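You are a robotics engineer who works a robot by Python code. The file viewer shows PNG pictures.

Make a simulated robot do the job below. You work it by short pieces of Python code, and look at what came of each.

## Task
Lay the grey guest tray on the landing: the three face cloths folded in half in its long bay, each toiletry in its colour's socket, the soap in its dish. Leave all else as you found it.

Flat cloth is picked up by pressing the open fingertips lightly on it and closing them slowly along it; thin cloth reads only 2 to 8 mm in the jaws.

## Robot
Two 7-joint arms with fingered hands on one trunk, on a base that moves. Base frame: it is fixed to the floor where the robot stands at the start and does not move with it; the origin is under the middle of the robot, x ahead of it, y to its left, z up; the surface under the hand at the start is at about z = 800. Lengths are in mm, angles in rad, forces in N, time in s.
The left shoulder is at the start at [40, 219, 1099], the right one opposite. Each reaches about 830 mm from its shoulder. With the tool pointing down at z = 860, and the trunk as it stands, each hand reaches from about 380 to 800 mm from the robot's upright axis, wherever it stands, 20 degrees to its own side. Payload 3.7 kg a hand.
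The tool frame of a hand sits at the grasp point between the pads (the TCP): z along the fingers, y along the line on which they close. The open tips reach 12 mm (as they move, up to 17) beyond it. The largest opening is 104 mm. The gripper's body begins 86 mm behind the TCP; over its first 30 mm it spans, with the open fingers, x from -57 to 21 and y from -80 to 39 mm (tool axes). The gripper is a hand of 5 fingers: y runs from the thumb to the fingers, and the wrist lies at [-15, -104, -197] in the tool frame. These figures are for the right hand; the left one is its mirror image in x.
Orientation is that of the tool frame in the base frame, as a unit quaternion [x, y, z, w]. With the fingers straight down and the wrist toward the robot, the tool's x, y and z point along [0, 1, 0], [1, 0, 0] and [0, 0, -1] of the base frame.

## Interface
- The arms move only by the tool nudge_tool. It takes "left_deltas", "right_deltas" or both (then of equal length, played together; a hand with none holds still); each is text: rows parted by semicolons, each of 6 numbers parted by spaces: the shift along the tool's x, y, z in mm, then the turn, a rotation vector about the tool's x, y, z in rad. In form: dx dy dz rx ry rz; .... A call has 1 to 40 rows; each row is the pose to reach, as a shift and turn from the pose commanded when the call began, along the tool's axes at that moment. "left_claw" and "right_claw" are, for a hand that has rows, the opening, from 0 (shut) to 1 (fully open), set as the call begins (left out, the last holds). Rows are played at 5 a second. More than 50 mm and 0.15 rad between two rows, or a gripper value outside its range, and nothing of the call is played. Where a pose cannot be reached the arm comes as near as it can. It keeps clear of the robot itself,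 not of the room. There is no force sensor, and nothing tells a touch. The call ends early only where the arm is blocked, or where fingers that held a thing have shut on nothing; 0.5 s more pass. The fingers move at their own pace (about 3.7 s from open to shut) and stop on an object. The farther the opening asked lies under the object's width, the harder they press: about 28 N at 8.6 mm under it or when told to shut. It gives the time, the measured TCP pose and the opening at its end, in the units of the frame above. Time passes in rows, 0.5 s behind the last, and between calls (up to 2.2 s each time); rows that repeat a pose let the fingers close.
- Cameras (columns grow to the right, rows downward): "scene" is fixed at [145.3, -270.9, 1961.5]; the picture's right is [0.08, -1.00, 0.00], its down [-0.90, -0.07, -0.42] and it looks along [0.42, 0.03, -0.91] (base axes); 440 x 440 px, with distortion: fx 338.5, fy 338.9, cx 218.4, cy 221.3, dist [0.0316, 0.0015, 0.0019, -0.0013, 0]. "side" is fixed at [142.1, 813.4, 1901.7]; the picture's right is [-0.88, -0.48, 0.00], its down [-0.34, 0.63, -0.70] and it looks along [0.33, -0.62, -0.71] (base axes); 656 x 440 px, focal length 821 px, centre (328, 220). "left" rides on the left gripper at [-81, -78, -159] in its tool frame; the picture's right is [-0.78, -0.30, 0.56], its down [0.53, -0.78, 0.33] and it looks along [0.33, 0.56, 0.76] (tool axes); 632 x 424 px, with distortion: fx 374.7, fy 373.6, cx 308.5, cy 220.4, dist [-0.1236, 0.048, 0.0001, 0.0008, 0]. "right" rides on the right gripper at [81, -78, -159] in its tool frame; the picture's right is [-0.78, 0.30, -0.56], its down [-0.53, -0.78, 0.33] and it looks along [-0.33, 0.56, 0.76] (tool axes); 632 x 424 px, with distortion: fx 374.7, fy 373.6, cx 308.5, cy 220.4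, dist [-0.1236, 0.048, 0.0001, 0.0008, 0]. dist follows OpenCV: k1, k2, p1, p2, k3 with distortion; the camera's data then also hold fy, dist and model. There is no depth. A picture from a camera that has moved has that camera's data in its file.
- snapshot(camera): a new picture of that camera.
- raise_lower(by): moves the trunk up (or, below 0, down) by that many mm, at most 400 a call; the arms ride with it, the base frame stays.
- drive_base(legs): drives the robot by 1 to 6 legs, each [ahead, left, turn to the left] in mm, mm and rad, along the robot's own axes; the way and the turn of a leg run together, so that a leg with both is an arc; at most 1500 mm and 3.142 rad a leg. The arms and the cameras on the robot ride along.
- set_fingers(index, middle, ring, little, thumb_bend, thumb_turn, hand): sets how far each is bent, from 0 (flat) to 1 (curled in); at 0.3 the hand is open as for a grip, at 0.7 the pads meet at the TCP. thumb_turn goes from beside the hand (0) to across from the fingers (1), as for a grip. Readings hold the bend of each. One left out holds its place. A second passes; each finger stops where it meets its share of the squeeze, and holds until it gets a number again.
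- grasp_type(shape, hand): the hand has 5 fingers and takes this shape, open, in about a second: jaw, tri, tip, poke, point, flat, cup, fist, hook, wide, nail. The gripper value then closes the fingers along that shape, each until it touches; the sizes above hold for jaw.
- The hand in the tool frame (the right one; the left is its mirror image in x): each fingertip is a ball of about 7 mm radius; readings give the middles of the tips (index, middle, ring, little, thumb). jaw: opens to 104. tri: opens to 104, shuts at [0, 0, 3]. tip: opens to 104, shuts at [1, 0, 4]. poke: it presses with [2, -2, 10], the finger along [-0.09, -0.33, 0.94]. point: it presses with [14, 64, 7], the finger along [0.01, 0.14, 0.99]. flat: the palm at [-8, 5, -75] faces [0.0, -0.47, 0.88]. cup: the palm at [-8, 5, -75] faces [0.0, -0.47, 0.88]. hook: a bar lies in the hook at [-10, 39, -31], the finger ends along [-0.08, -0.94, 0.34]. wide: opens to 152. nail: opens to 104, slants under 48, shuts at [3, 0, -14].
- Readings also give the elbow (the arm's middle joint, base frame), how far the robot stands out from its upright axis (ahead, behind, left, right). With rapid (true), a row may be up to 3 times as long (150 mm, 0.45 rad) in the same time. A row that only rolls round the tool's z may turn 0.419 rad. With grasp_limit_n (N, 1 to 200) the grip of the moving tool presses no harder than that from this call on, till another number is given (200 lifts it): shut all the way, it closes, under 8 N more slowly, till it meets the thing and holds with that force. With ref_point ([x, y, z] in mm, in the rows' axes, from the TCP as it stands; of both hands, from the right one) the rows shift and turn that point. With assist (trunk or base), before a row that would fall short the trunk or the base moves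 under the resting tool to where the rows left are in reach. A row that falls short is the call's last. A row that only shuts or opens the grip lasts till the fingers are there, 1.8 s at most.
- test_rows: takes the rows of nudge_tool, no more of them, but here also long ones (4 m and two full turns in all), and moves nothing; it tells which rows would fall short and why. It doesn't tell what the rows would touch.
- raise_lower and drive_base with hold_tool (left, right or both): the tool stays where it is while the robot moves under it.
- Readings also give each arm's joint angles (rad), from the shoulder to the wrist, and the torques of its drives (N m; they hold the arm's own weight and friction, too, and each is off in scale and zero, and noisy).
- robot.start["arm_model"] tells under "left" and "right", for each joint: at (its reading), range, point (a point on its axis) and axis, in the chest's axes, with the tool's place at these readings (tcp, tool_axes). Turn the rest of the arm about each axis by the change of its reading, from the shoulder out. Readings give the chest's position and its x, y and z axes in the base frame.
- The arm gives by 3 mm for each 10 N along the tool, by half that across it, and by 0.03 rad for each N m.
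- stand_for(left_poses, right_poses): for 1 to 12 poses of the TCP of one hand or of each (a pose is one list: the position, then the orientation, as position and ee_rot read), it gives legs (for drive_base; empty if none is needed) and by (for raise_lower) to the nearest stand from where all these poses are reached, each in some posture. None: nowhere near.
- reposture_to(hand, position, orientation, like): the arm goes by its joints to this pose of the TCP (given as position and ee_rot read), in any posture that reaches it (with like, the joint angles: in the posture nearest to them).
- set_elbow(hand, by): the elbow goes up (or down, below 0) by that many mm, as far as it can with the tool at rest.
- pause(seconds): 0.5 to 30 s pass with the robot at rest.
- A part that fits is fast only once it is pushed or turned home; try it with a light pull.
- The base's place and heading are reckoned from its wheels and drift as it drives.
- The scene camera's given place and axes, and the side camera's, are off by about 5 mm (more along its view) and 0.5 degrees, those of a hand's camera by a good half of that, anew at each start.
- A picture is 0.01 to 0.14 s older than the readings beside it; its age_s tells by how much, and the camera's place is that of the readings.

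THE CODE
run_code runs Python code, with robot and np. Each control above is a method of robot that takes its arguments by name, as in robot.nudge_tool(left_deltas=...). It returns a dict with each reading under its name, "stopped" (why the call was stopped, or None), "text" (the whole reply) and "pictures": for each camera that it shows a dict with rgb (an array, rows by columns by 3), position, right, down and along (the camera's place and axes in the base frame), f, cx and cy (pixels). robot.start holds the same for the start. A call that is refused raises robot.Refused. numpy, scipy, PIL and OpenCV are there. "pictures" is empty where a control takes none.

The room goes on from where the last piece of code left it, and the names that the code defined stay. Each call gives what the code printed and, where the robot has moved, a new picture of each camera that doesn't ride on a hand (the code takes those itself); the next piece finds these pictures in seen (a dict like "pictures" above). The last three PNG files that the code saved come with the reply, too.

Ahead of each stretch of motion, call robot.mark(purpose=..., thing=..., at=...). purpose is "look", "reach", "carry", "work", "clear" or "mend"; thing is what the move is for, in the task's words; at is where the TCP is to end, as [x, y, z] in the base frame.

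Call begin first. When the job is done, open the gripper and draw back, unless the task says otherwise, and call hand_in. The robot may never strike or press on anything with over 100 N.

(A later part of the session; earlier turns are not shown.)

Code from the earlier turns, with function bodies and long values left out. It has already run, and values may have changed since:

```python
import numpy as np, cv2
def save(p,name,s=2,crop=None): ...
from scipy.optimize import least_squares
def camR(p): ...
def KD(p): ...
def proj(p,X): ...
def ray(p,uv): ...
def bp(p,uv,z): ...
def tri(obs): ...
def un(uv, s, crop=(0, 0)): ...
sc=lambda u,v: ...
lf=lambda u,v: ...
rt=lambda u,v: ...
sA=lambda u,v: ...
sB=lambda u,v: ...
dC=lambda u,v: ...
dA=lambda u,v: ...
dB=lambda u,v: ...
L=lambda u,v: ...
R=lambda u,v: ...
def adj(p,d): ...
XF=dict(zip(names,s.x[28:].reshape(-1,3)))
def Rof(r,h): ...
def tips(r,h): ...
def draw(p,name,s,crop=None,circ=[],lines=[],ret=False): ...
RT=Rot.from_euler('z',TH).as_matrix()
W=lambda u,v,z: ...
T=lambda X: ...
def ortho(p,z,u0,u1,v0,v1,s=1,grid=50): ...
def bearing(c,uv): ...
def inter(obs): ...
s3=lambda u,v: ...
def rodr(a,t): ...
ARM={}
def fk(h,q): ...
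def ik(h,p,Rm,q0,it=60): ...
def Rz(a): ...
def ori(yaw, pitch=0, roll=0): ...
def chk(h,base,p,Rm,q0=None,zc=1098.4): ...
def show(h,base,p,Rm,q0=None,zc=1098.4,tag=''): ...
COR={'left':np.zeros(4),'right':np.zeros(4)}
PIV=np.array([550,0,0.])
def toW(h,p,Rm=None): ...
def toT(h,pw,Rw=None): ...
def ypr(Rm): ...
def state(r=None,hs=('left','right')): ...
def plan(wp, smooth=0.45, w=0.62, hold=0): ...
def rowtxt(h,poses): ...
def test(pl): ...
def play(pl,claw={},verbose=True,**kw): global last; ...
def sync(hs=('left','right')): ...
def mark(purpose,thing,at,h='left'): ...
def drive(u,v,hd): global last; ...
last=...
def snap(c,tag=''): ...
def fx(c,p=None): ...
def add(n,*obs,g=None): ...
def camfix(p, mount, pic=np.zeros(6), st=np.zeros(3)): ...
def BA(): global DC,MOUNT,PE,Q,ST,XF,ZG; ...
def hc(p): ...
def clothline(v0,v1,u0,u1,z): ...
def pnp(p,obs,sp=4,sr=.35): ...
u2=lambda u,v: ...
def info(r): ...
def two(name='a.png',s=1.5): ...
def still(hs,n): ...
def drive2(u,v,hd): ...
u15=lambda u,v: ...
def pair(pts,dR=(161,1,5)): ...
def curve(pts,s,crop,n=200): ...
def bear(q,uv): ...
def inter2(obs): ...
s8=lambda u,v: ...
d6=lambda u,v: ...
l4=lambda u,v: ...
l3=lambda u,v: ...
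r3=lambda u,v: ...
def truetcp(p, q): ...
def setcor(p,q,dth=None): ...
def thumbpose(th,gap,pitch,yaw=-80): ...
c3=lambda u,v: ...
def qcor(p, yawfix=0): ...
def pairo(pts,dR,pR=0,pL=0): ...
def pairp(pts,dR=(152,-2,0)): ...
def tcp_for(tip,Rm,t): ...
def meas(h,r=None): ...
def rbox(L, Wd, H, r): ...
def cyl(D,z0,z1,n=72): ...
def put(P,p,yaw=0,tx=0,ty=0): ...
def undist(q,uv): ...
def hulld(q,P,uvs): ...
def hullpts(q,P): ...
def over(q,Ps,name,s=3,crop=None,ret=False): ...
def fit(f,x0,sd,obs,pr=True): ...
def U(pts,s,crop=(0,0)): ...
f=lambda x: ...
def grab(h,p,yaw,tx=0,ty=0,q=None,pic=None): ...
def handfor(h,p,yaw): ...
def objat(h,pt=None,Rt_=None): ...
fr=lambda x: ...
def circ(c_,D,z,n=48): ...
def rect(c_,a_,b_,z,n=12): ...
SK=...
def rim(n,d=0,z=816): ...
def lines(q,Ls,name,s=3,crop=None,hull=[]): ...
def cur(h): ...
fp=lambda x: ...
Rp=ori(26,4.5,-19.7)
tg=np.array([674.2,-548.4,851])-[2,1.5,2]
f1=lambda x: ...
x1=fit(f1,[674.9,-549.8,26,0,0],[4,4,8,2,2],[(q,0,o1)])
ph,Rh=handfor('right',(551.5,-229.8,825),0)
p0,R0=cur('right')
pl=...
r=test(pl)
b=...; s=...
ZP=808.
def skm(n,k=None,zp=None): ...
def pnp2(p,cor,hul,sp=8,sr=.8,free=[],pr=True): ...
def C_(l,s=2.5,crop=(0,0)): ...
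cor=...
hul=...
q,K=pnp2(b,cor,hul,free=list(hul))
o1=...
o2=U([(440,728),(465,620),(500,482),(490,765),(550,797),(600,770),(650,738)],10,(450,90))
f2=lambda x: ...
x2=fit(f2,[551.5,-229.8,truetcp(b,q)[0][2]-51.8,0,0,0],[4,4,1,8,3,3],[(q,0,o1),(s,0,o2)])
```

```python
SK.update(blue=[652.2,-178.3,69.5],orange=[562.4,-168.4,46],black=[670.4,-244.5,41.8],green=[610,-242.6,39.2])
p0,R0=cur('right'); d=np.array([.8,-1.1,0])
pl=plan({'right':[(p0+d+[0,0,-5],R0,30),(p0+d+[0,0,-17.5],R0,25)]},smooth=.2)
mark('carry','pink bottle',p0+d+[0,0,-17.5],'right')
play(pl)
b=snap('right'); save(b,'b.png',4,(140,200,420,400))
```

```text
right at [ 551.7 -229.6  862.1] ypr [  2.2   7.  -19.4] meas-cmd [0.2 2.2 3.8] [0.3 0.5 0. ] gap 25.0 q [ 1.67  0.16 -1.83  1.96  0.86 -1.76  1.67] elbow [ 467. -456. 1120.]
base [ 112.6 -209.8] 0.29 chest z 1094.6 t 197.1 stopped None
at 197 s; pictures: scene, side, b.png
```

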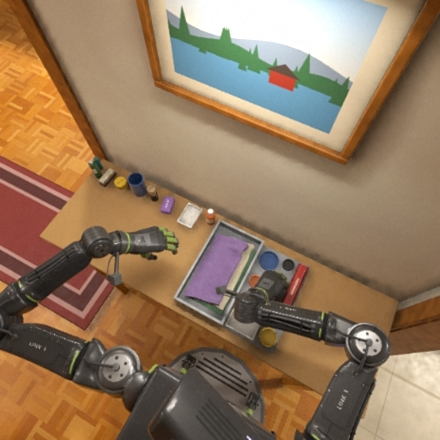

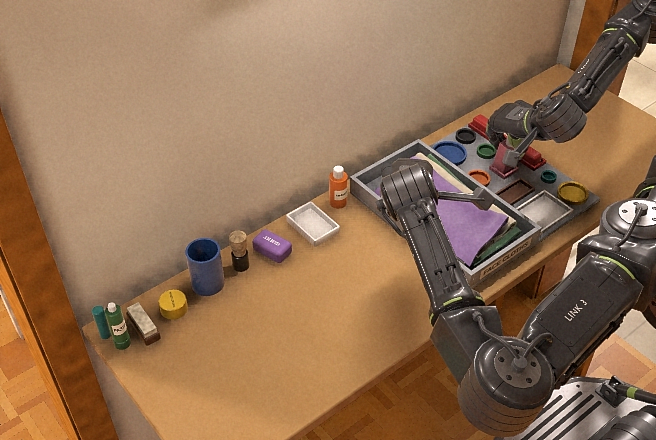

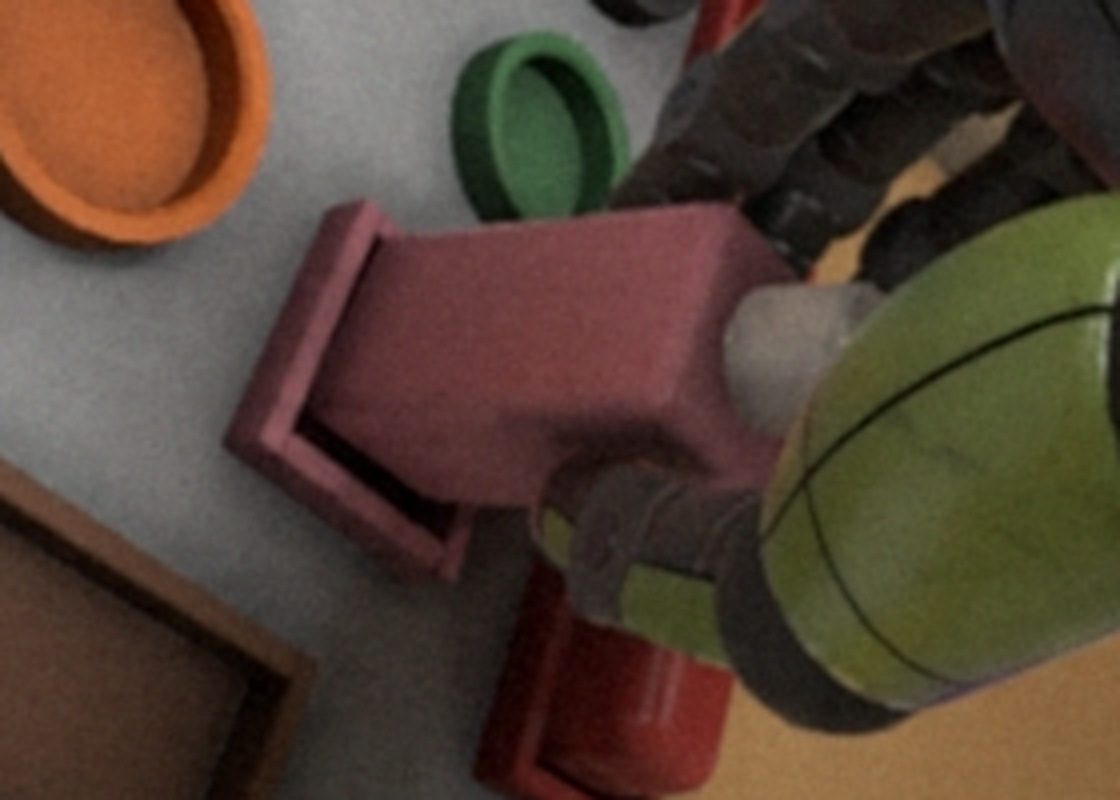

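```python
POS={'black':(((678,315,826),(-45,15)),((670,-244.5,837),(-30,15))),
'yellow':(((667.6,460.8,815),(0,0)),((419,-280.7,827),(-45,0))),
'green':(((660,564,875),(0,5)),((610,-242.6,886),(-15,5))),
'blue':(((680.7,383.6,868),(-10,10)),((652,-178,879),(-10,10))),
'teal':(((691.6,578,850),(0,15)),((479,-281,861),(-40,15))),
'brown':(((663,521.5,815),(-87,0)),((491,-190,827),(0,0))),
'orange':(((694,78.6,857),(0,15)),((562,-168,868),(-5,15))),
'dish':(((674,155.7,812),(-90,0)),((423.5,-192,826),(0,0))),
'soap':(((669,251,817),(-78,0)),((423.5,-192,831),(0,0)))}
qL=np.array(last['left_joint angles']); print(qL, np.round(ARM['left']['rng'],2).tolist())
import time; t0=time.time()
def margin(base,verbose=False,zc=1094):
    out=[]
    for n,v in POS.items():
        for p,o in v:
            q_,e,er,pts_=chk('left',base,p,ori(*o),np.array([1.45,.8,-1.4,1.6,1.4,-1,-.5]),zc)
            rg=np.array(ARM['left']['rng']); m=np.minimum(q_-rg[:,0],rg[:,1]-q_); m[3]=min(m[3]-.15,m[3])
            out.append(-e/10-er*5 if e>1 or er>.01 else m.min())
            if verbose: print(n,p,o,'e %.0f'%e,q_.round(2),'elbow',pts_[3].round())
    return np.array(out)
for hd in (-10,-25,-40):
    for v_ in (40,100,160):
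        m=margin((105,v_,hd)); print(hd,v_,m.min().round(2),m.round(1))
print(time.time()-t0)
```

```text
[ 1.39  1.79 -1.23  2.2   2.05 -0.89 -0.47] [[-1.15, 2.97], [-0.4, 2.57], [-2.57, 2.57], [0.03, 2.51], [-2.86, 2.86], [-2.01, 2.01], [-3.0, 3.0]]
-10 40 -3.51 [ 0.7  0.2  0.7  0.1  0.9  0.1  0.5  0.3  1.   0.2 -3.5  0.2  0.5  0.2  0.8  0.1  0.9  0.1]
-10 100 -7.77 [ 0.6 -2.6  0.6 -7.8  0.7 -6.   0.5  0.1  0.8 -5.   0.4 -3.4  0.5  0.1  0.9 -5.3  0.9 -5.2]
-10 160 -16.09 [  0.6  -9.9   0.5 -16.1   0.6 -13.4   0.4  -6.8   0.6 -15.    0.5 -11.    0.5  -6.6   0.9 -12.3   0.9 -12. ]
-25 40 0.1 [0.5 0.6 0.6 0.4 0.5 0.4 0.4 0.4 0.6 0.4 0.3 0.2 0.3 0.1 0.8 0.2 0.8 0.2]
-25 100 0.14 [0.5 0.4 0.5 0.2 0.5 0.3 0.3 0.5 0.6 0.3 0.5 0.2 0.4 0.1 0.8 0.2 0.7 0.2]
-25 160 -4.0 [ 0.4  0.1  0.4 -4.   0.5 -0.9  0.2  0.3  0.5  0.1  0.5  0.1  0.3  0.2  0.8 -2.3  0.7 -2.3]
-40 40 0.07 [0.3 0.7 0.3 0.4 0.2 0.3 0.3 0.3 0.4 0.3 0.3 0.2 0.1 0.1 0.6 0.2 0.6 0.2]
-40 100 0.14 [0.4 0.7 0.4 0.5 0.2 0.4 0.2 0.3 0.3 0.4 0.5 0.2 0.2 0.1 0.6 0.2 0.6 0.2]
-40 160 0.09 [0.3 0.6 0.3 0.3 0.2 0.4 0.1 0.4 0.2 0.4 0.5 0.1 0.3 0.1 0.6 0.2 0.5 0.2]
2.557537794113159
at 197 s; pictures: none, as the robot has not moved
```

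```python
m=margin((105,85,-30),True)
print({k:v for k,v in last.items() if 'stand' in k or 'out' in k})
print(last['text'][-900:])
```

```text
black (678, 315, 826) (-45, 15) e 0 [ 1.33  1.86 -1.75  1.89  2.11 -0.32 -0.72] elbow [ 344.  558. 1108.]
black (670, -244.5, 837) (-30, 15) e 0 [ 1.22  0.18 -1.33  1.27  0.37 -1.2   1.18] elbow [526. 137. 991.]
yellow (667.6, 460.8, 815) (0, 0) e 0 [ 1.05  1.98 -1.55  1.88  1.14 -0.53  0.77] elbow [ 317.  560. 1149.]
yellow (419, -280.7, 827) (-45, 0) e 0 [ 1.3  -0.08 -1.52  1.53  0.68 -1.47  1.34] elbow [ 491.   64. 1013.]
green (660, 564, 875) (0, 5) e 0 [ 1.26  2.16 -1.58  1.69  1.67 -0.55  0.06] elbow [ 257.  568. 1143.]
green (610, -242.6, 886) (-15, 5) e 0 [ 1.43  0.06 -1.44  1.27  0.68 -1.56  1.44] elbow [ 522.   95. 1054.]
blue (680.7, 383.6, 868) (-10, 10) e 0 [ 1.15  2.   -1.49  2.07  0.95 -0.55  0.86] elbow [ 310.  563. 1141.]
blue (652, -178, 879) (-10, 10) e 0 [ 1.36  0.25 -1.41  1.47  0.54 -1.62  1.49] elbow [ 545.  152. 1033.]
teal (691.6, 578, 850) (0, 15) e 0 [ 0.52  2.08 -1.48  1.61  1.3   0.2   0.75] elbow [ 335.  536. 1215.]
teal (479, -281, 861) (-40, 15) e 0 [ 1.24  0.01 -1.45  1.62  0.35 -1.52  1.36] elbow [502.  89. 993.]
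brown (663, 521.5, 815) (-87, 0) e 0 [ 1.18  1.64 -1.6   0.88  2.5  -1.46 -1.93] elbow [ 408.  530. 1094.]
brown (491, -190, 827) (0, 0) e 0 [ 1.41  0.03 -1.62  1.59  0.84 -1.83  2.03] elbow [ 516.   88. 1043.]
orange (694, 78.6, 857) (0, 15) e 0 [ 1.12  0.99 -1.3   2.09  0.4  -1.6   1.56] elbow [ 528.  387. 1017.]
orange (562, -168, 868) (-5, 15) e 0 [ 1.36  0.16 -1.54  1.71  0.49 -1.9   1.81] elbow [ 534.  127. 1028.]
dish (674, 155.7, 812) (-90, 0) e 0 [ 1.09  1.29 -1.26  1.63  1.93 -0.98 -0.9 ] elbow [ 484.  465. 1052.]
dish (423.5, -192, 826) (0, 0) e 0 [ 1.53 -0.11 -1.77  1.65  1.04 -1.81  2.28] elbow [ 494.   52. 1080.]
soap (669, 251, 817) (-78, 0) e 0 [ 1.09  1.56 -1.34  1.71  2.06 -0.86 -0.94] elbow [ 428.  518. 1088.]
soap (423.5, -192, 831) (0, 0) e 0 [ 1.56 -0.11 -1.77  1.66  1.06 -1.81  2.29] elbow [ 494.   51. 1086.]
{"right joints allow a turn about the tool's z of": [1.571, -4.189], 'stands out': [500.0, 380.0, 600.0, 320.0]}
885, -0.468]
left_joint torques: [2.97, 2.45, 6.89, -0.68, 0.3, 0.81, 0.05]
left_elbow: [214.0, 261.9, 1111.0]
right_position: [426.8, -415.0, 865.6]
right_ee_rot: [0.809, 0.559, -0.103, 0.146]
right_finger_gap: 25.0
right_shape: jaw
right_bend: [0.62, 0.62, 0.66, 0.66, 0.59, 1.0]
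right_fingertips: [[5.8, 18.0, 4.2], [-11.3, 17.6, 3.7], [-28.5, 12.9, 0.8], [-43.1, 14.1, -11.9], [-0.3, -21.5, 2.5]]
right_joint angles: [1.667, 0.159, -1.834, 1.957, 0.862, -1.756, 1.674]
right_joint torques: [10.64, 1.7, 3.07, -1.02, -0.26, -0.07, -0.24]
right_elbow: [255.1, -600.9, 1120.3]
right joints allow a turn about the tool's z of: [1.571, -4.189]
trunk travel left (down, up): [-331.0, 140.0]
robot x, y, heading: [23.2, -237.0, -0.39]
stands out: [500.0, 380.0, 600.0, 320.0]
chest position: [22.0, -233.0, 1094.6]
chest axes: [[0.9253, -0.3792, -0.0002], [0.3792, 0.9253, -0.002], [0.001, 0.0018, 1.0]]
at 197 s; pictures: none, as the robot has not moved
```

```python
p0,R0=cur('right')
p1=plan({'right':[(p0+[0,0,52],None,110),((530,-330,945),ori(5,8,-10),200),((440,-555,950),ori(10,10,0),220)]})
pl={'right':still(['right'],3)['right']+p1['right']}
r=test(pl)
if 'every row is in reach' in r['text']:
    mark('clear','pink bottle',(440,-555,950),'right')
    play(pl,{'right':.45})
    s=fx('side'); save(s,'s.png',10,(450,90,580,200))
```

```text
16 rows: right hand would fall short: row 12, 13, 14, 15, 16 (row 12: joint 4 at its end (1 is at the shoulder); short by 44.0 mm and 0.035 rad; another posture of the arm reaches the last pose; with assist the robot looks for a place from which the rows are in reach)
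right fingertips at the last pose, as now bent (base frame): [[224.0, -674.0, 952.0], [221.0, -691.0, 953.0], [212.0, -707.0, 956.0], [208.0, -721.0, 968.0], [184.0, -674.0, 946.0]]
at 197 s; pictures: scene, side
```

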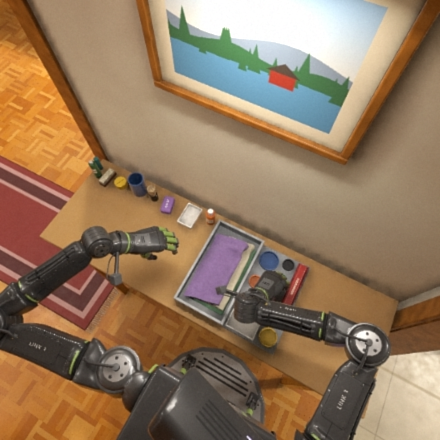

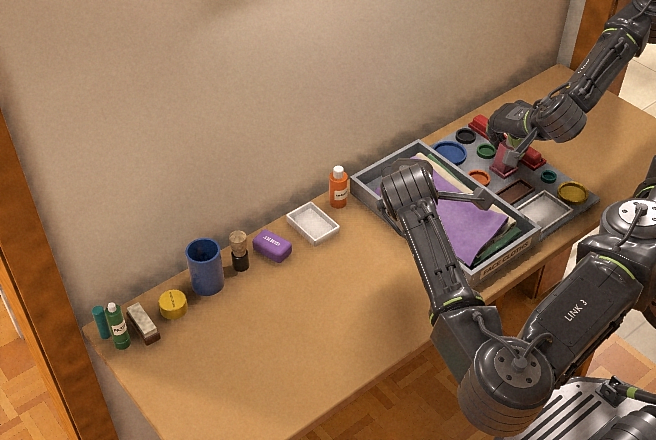

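```python
p1=plan({'right':[(p0+[0,0,52],None,110),((540,-330,940),ori(5,4,-10),200),((505,-545,935),ori(12,-4,0),220)]})
pl={'right':still(['right'],3)['right']+p1['right']}
r=test(pl)
if 'every row is in reach' in r['text']:
    mark('clear','pink bottle',(505,-545,935),'right')
    play(pl,{'right':.45})
    s=fx('side'); save(s,'s.png',10,(450,90,580,200))
```

```text
16 rows: every row is in reach
right fingertips at the last pose, as now bent (base frame): [[288.0, -688.0, 934.0], [285.0, -705.0, 934.0], [278.0, -721.0, 938.0], [277.0, -736.0, 950.0], [247.0, -688.0, 937.0]]
right at [ 507.1 -543.8  934.6] ypr [12.5 -3.6 -0.2] meas-cmd [ 2.1  1.2 -0.4] [ 0.5  0.4 -0.2] gap 46.0 q [ 1.8   1.5  -1.63  2.19  1.41 -1.18  0.51] elbow [ 195. -742. 1102.]
base [ 112.6 -209.8] 0.29 chest z 1093.1 t 202.2 stopped None
at 202 s; pictures: scene, side, s.png
```

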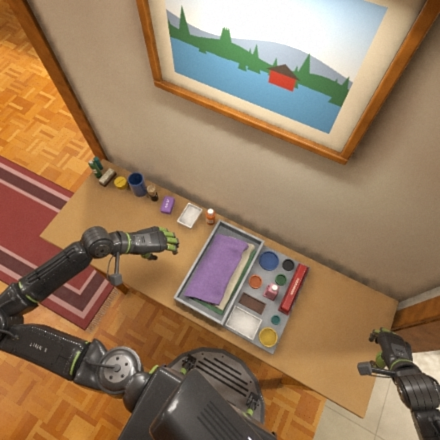

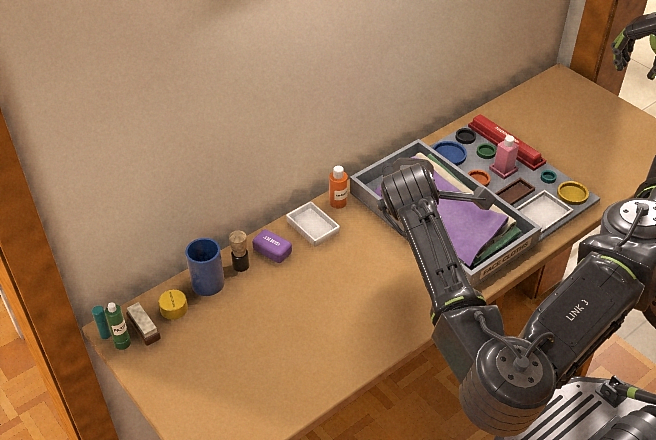

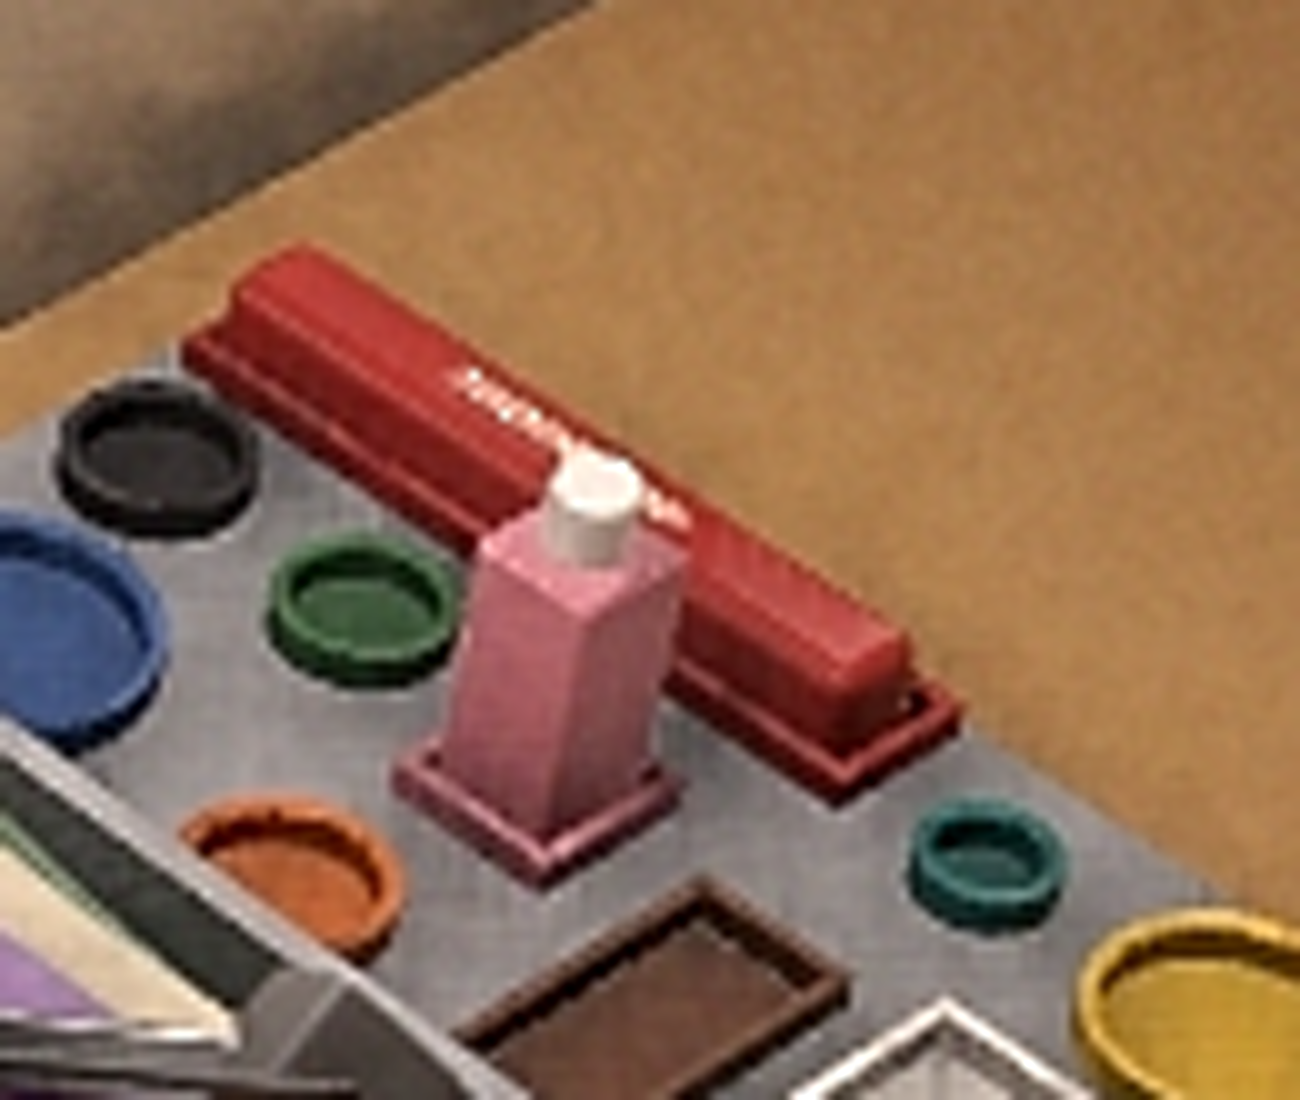

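```python
mark('reach','shaving brush',(578,150,975))
r=drive2(105,78,-31)
s=fx('side'); c=fx('scene'); a=snap('left'); save(a,'a.png',2.5)
```

```text
leg [-84.61 278.98] -0.5460920599474733
left at [576.1 173.6 975.5] ypr [-75.1  12.5   0.1] meas-cmd [0. 0. 0.] [0. 0. 0.] gap 45.2 q [ 1.39  1.8  -1.23  2.2   2.05 -0.88 -0.46] elbow [ 359.  545. 1110.]
right at [ 281.6 -412.6  935.5] ypr [-17.9  -3.6  -0.2] meas-cmd [0. 0. 0.] [0. 0. 0.] gap 46.0 q [ 1.8   1.5  -1.62  2.19  1.41 -1.18  0.51] elbow [ -95. -425. 1102.]
base [103.4  76.6] -30.02 chest z 1093.0 t 204.7 stopped None
at 205 s; pictures: scene, side, a.png
```

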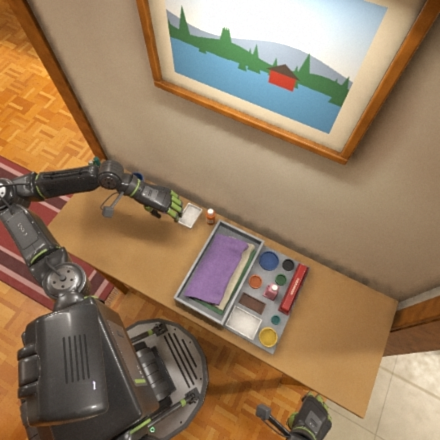

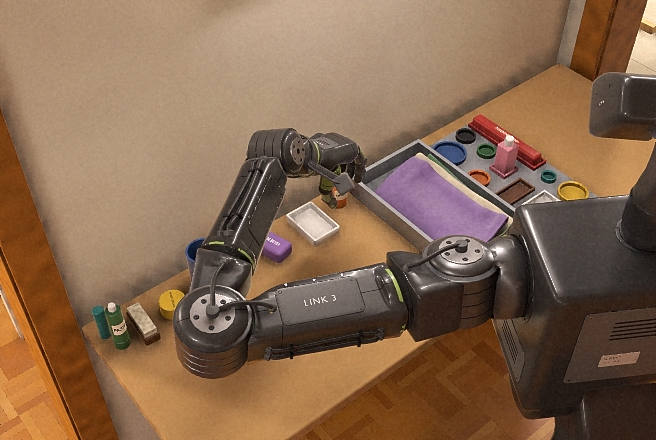

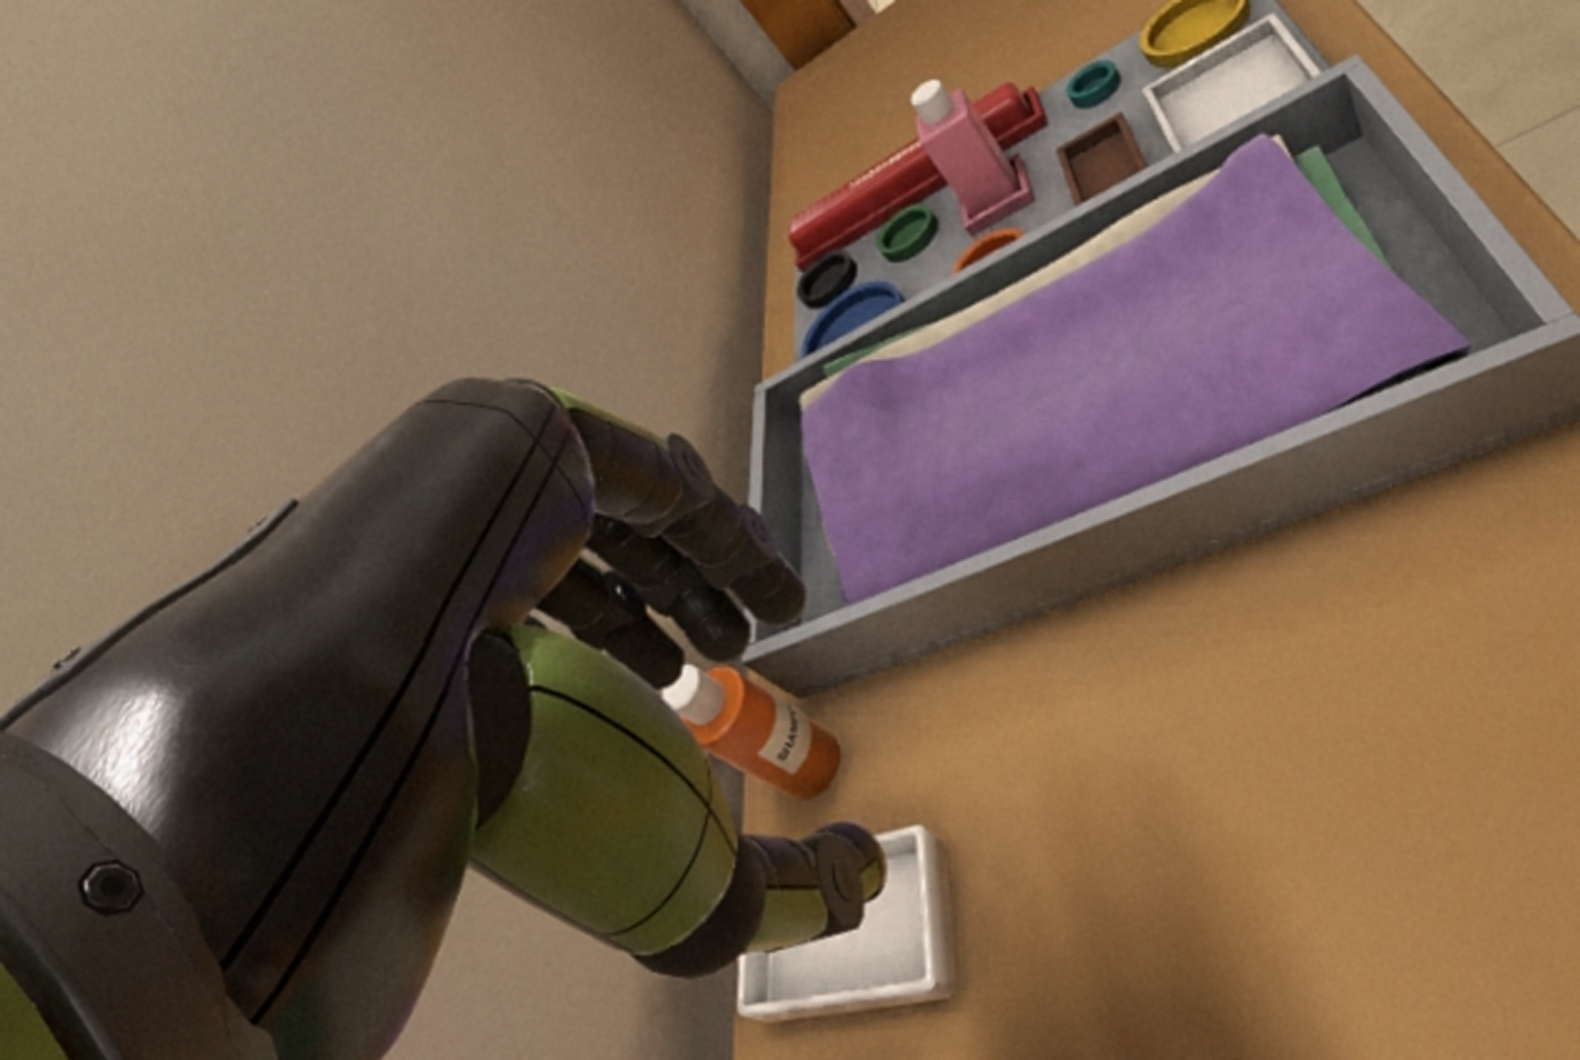

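```python
cor=C_([('bNR',(1357,57)),('bFR',(755,387)),('bFL',(742,658)),('swFR',(1144,88)),('swNR',(1274,15)),('sbFR',(1058,150)),('sbNR',(1121,113)),('dNR',(921,828)),('dNL',(935,988)),('dFL',(739,1006)),('orangecap',(681,686))])
hul={'teal':U([(1100,59),(1120,78),(1085,108),(1066,88)],2.5),'green':U([(920,205),(938,222),(895,261),(877,240)],2.5),'black':U([(840,252),(857,272),(815,307),(798,288)],2.5),'yellow':U([(1140,38),(1165,67),(1215,48),(1248,10)],2.5)}
q,K=pnp2(a,cor,hul,sp=20,sr=2)
print(ypr(truetcp(a,q)[1])-ypr(RT.T@Rof(a['r'],'left')), COR, PIV)
lines(q,[rim(n,0) for n in SK]+[rect(np.array([539.75,-45.75]),320.5,179.5,843)],'a.png',4,(260,0,632,424))
```

```text
true [569.4 168.7 977.2] [-76.1  12.4   0.4] true-meas [-6.7 -4.9  1.7] [-1.  -0.1  0.4] res [-0.5 -0.5 -0.1 -0.6 -0.1  1.  -1.6  0.6 -1.2 -0.6 -0.9 -0.9  0.3 -0.7  0.3 -1.3 -0.5 -0.8 -0.   1.9  0.3  1.1  0.6 -0.8  0.3  0.6 -0.6 -0.4 -0.1  0.2 -1.3
 -0.1 -0.3 -0.1 -0.9 -1.3 -1.9 -2.8] {}
[-1.91 -0.12  0.36] {'left': array([-2.24,  5.29, -1.83,  0.02]), 'right': array([-1.87, 10.71,  3.5 ,  0.02])} [550.   0.   0.]
at 205 s; pictures: a.png
```

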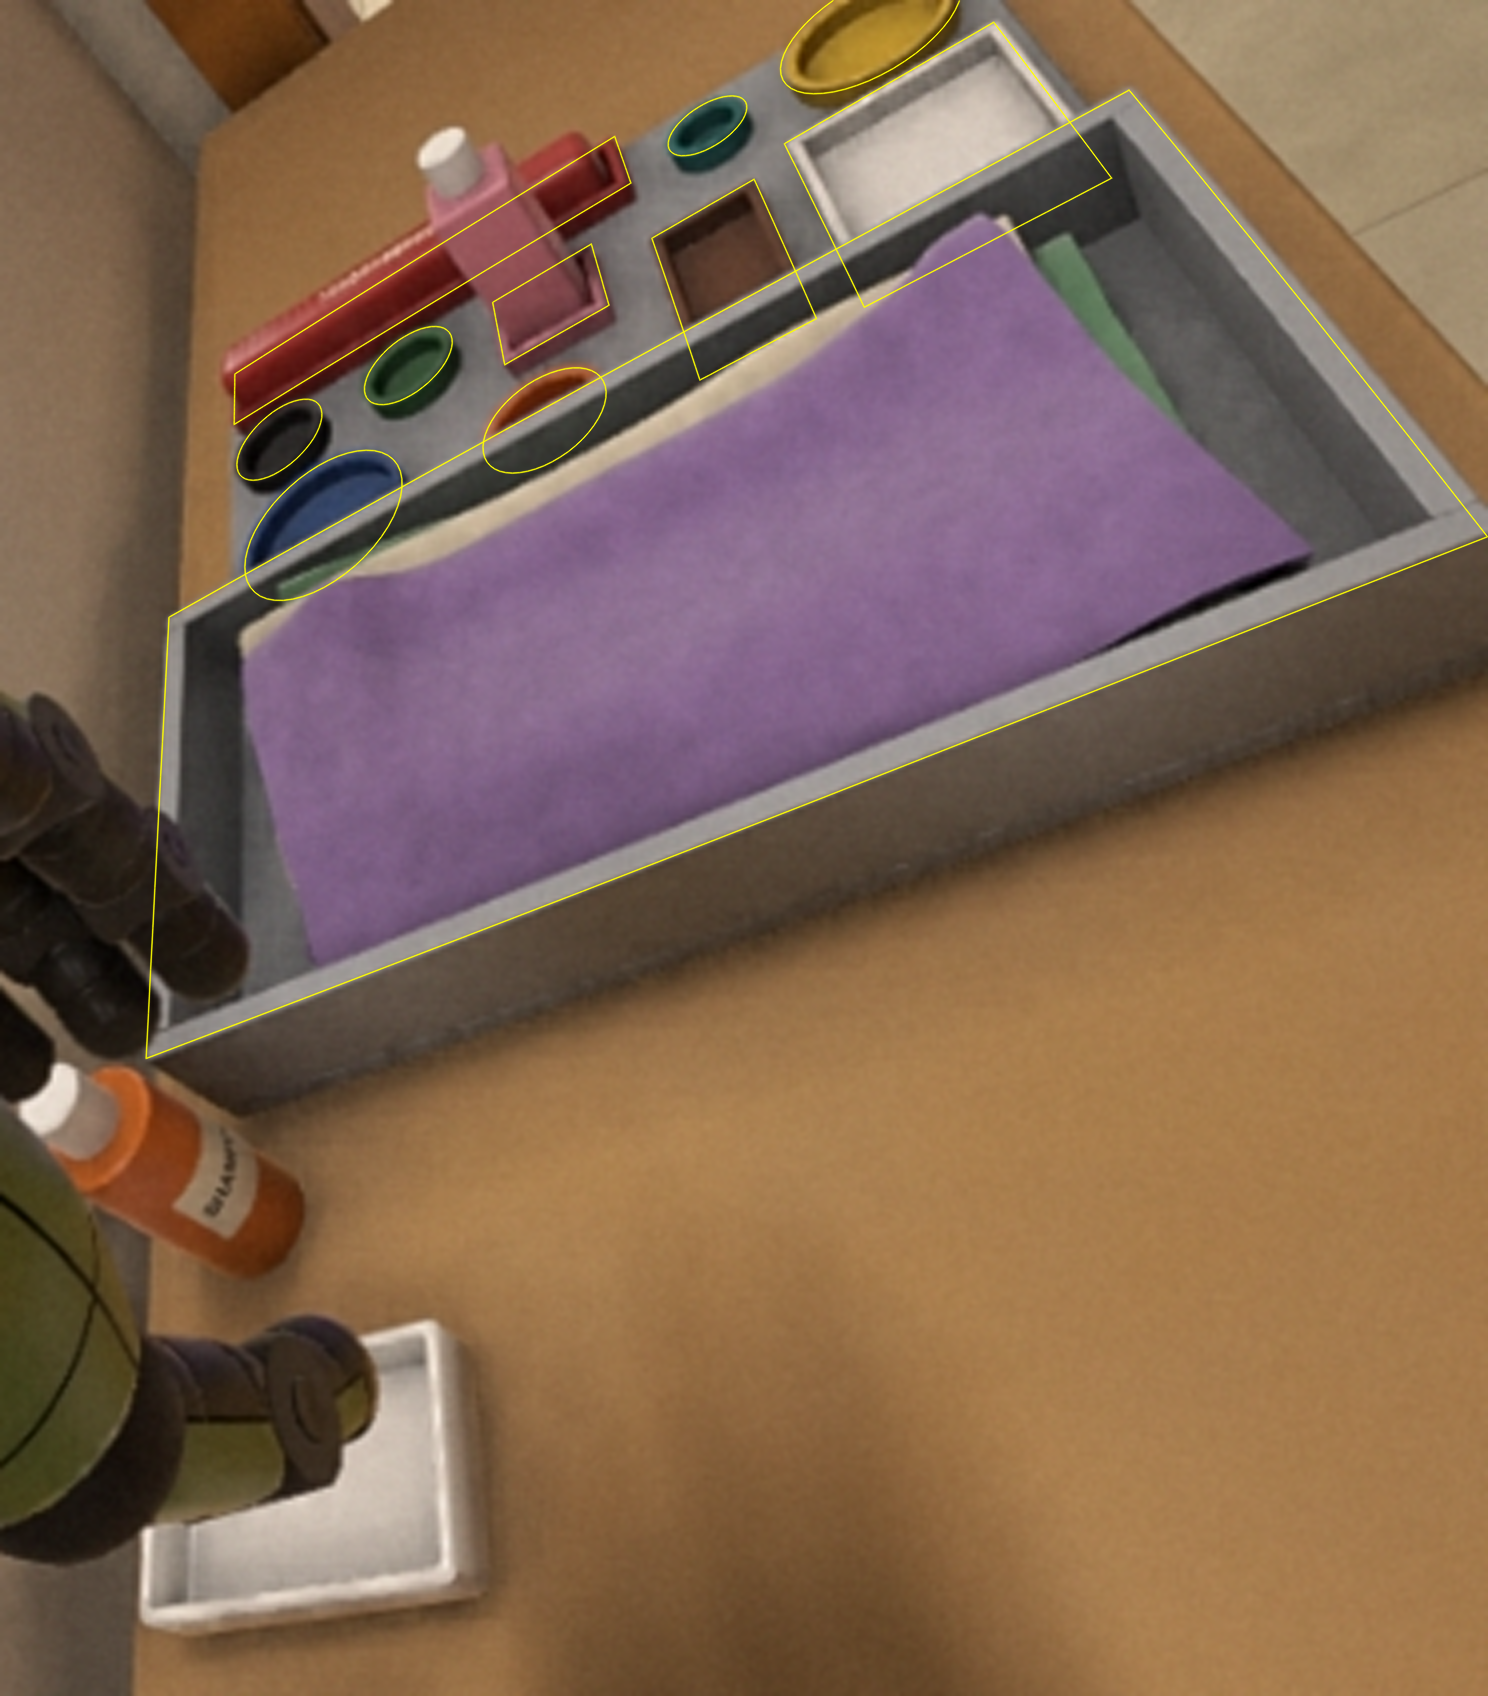

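```python
setcor(a,q,np.radians(1.7))
mark('reach','shaving brush',(660,315,905))
r=robot.grasp_type(shape='tri',hand='left'); last=r
print(r['left_fingertips'],r['left_bend'],r['left_finger_gap'])
a=snap('left'); save(a,'a.png',1.5)
s=fx('side'); save(s,'s.png',8,(270,110,400,230))
```

```text
left true [569.4 168.7 977.2] [-76.1  12.4   0.4] told [571.  179.3 973.7] [-74.2  12.5   0.1] COR [ 6.6  10.1  -3.53  0.03]
[[-7.6, 57.0, 3.1], [8.6, 57.9, 4.1], [24.6, -7.3, -50.6], [36.9, -8.8, -56.9], [-0.1, -59.1, 1.7]] [0.32, 0.31, 0.92, 0.93, 0.3, 0.98] 100.6
at 206 s; pictures: scene, side, a.png, s.png
```

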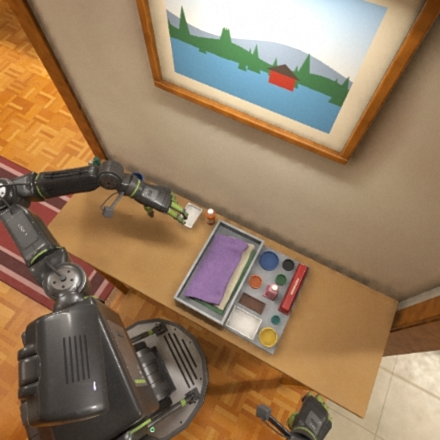

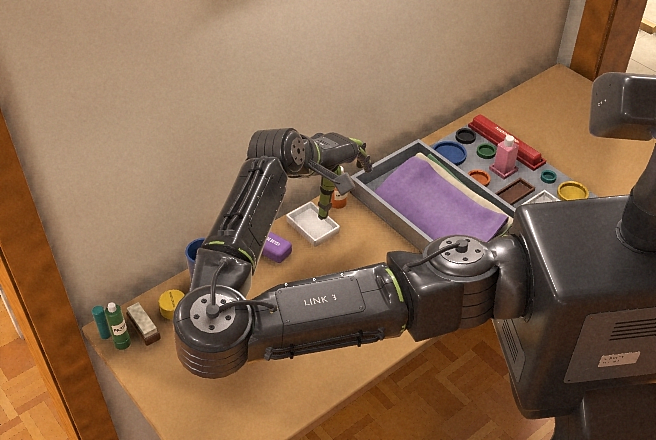

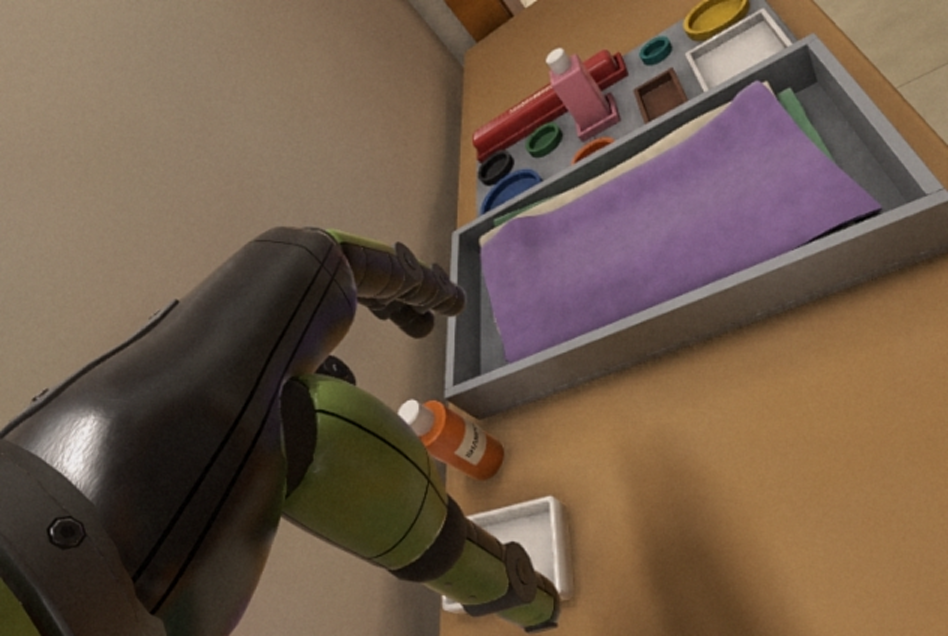

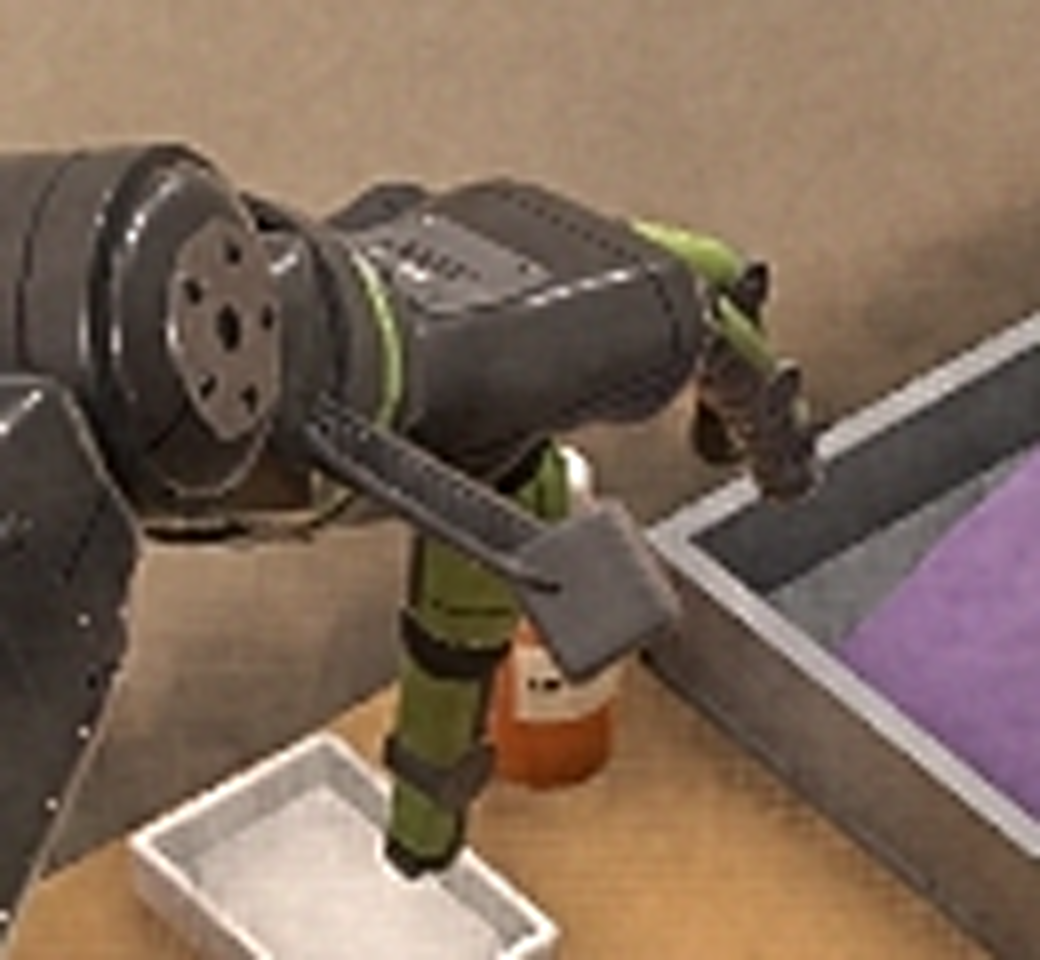

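```python
def toolpt(p,uv,x):
    q=hc(p);h=p['cam'];Rm=Rof(p['r'],h);o=Rm.T@(q['position']-np.array(p['r'][h+'_position']));d=Rm.T@ray(q,uv)
    return o+d*(x-o[0])/d[0]
print('gap45 PIP',toolpt(a,un((685,460),2.5),-17).round(),'DIP',toolpt(a,un((757,528),2.5),-15).round(),'thumbIP',toolpt(a,un((845,880),2.5),-9).round(),'MCP',toolpt(a,un((560,440),2.5),-21).round(), 'thumb MP',toolpt(a,un((720,910),2.5),-10).round())
print('open PIP',toolpt(a,un((407,258),1.5),-18).round(),'DIP',toolpt(a,un((443,278),1.5),-16).round(),'thumbIP',toolpt(a,un((522,575),1.5),-9).round(),'thumb MP',toolpt(a,un((435,545),1.5),-10).round())
print('closed PIP',toolpt(a,un((432,342),1.5),-17).round(),'DIP',toolpt(a,un((478,390),1.5),-15).round(),'thumbIP',toolpt(a,un((487,455),1.5),-9).round())
```

```text
gap45 PIP [-17.  43. -38.] DIP [-15.  38. -13.] thumbIP [ -9. -38. -17.] MCP [-21.  20. -81.] thumb MP [-10. -45. -57.]
open PIP [-18.  50. -39.] DIP [-16.  57. -12.] thumbIP [ -9. -52. -18.] thumb MP [-10. -45. -55.]
closed PIP [-17.  15. -39.] DIP [-15.   6. -15.] thumbIP [ -9. -14. -13.]
at 206 s; pictures: none, as the robot has not moved
```

```python
pl=plan({'left':[((640,280,950),ori(-55,7),170),((670,311,903),ori(-45,3),110)]})
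r=test(pl)
if 'every row is in reach' in r['text']:
    mark('reach','shaving brush',(670,311,903))
    play(pl,{'left':.46})
    a=snap('left'); save(a,'a.png',2.5); s=fx('side'); save(s,'s.png',9,(170,170,330,310)); c=fx('scene'); save(c,'c.png',10,(100,150,220,240))
```

```text
10 rows: every row is in reach
left fingertips at the last pose, as now bent (base frame): [[756.0, -11.0, 899.0], [772.0, -5.0, 898.0], [759.0, 64.0, 949.0], [770.0, 70.0, 955.0], [717.0, 98.0, 894.0]]
left at [668.8 312.6 902. ] ypr [-45.4   2.8  -0.1] meas-cmd [-1.2  1.6 -1. ] [-0.4 -0.2 -0.1] gap 47.8 q [ 1.21  1.89 -1.32  1.91  1.84 -0.77 -0.3 ] elbow [ 337.  551. 1127.]
base [103.4  76.7] -30.02 chest z 1093.0 t 208.8 stopped None
at 209 s; pictures: scene, side, a.png, s.png, c.png
```

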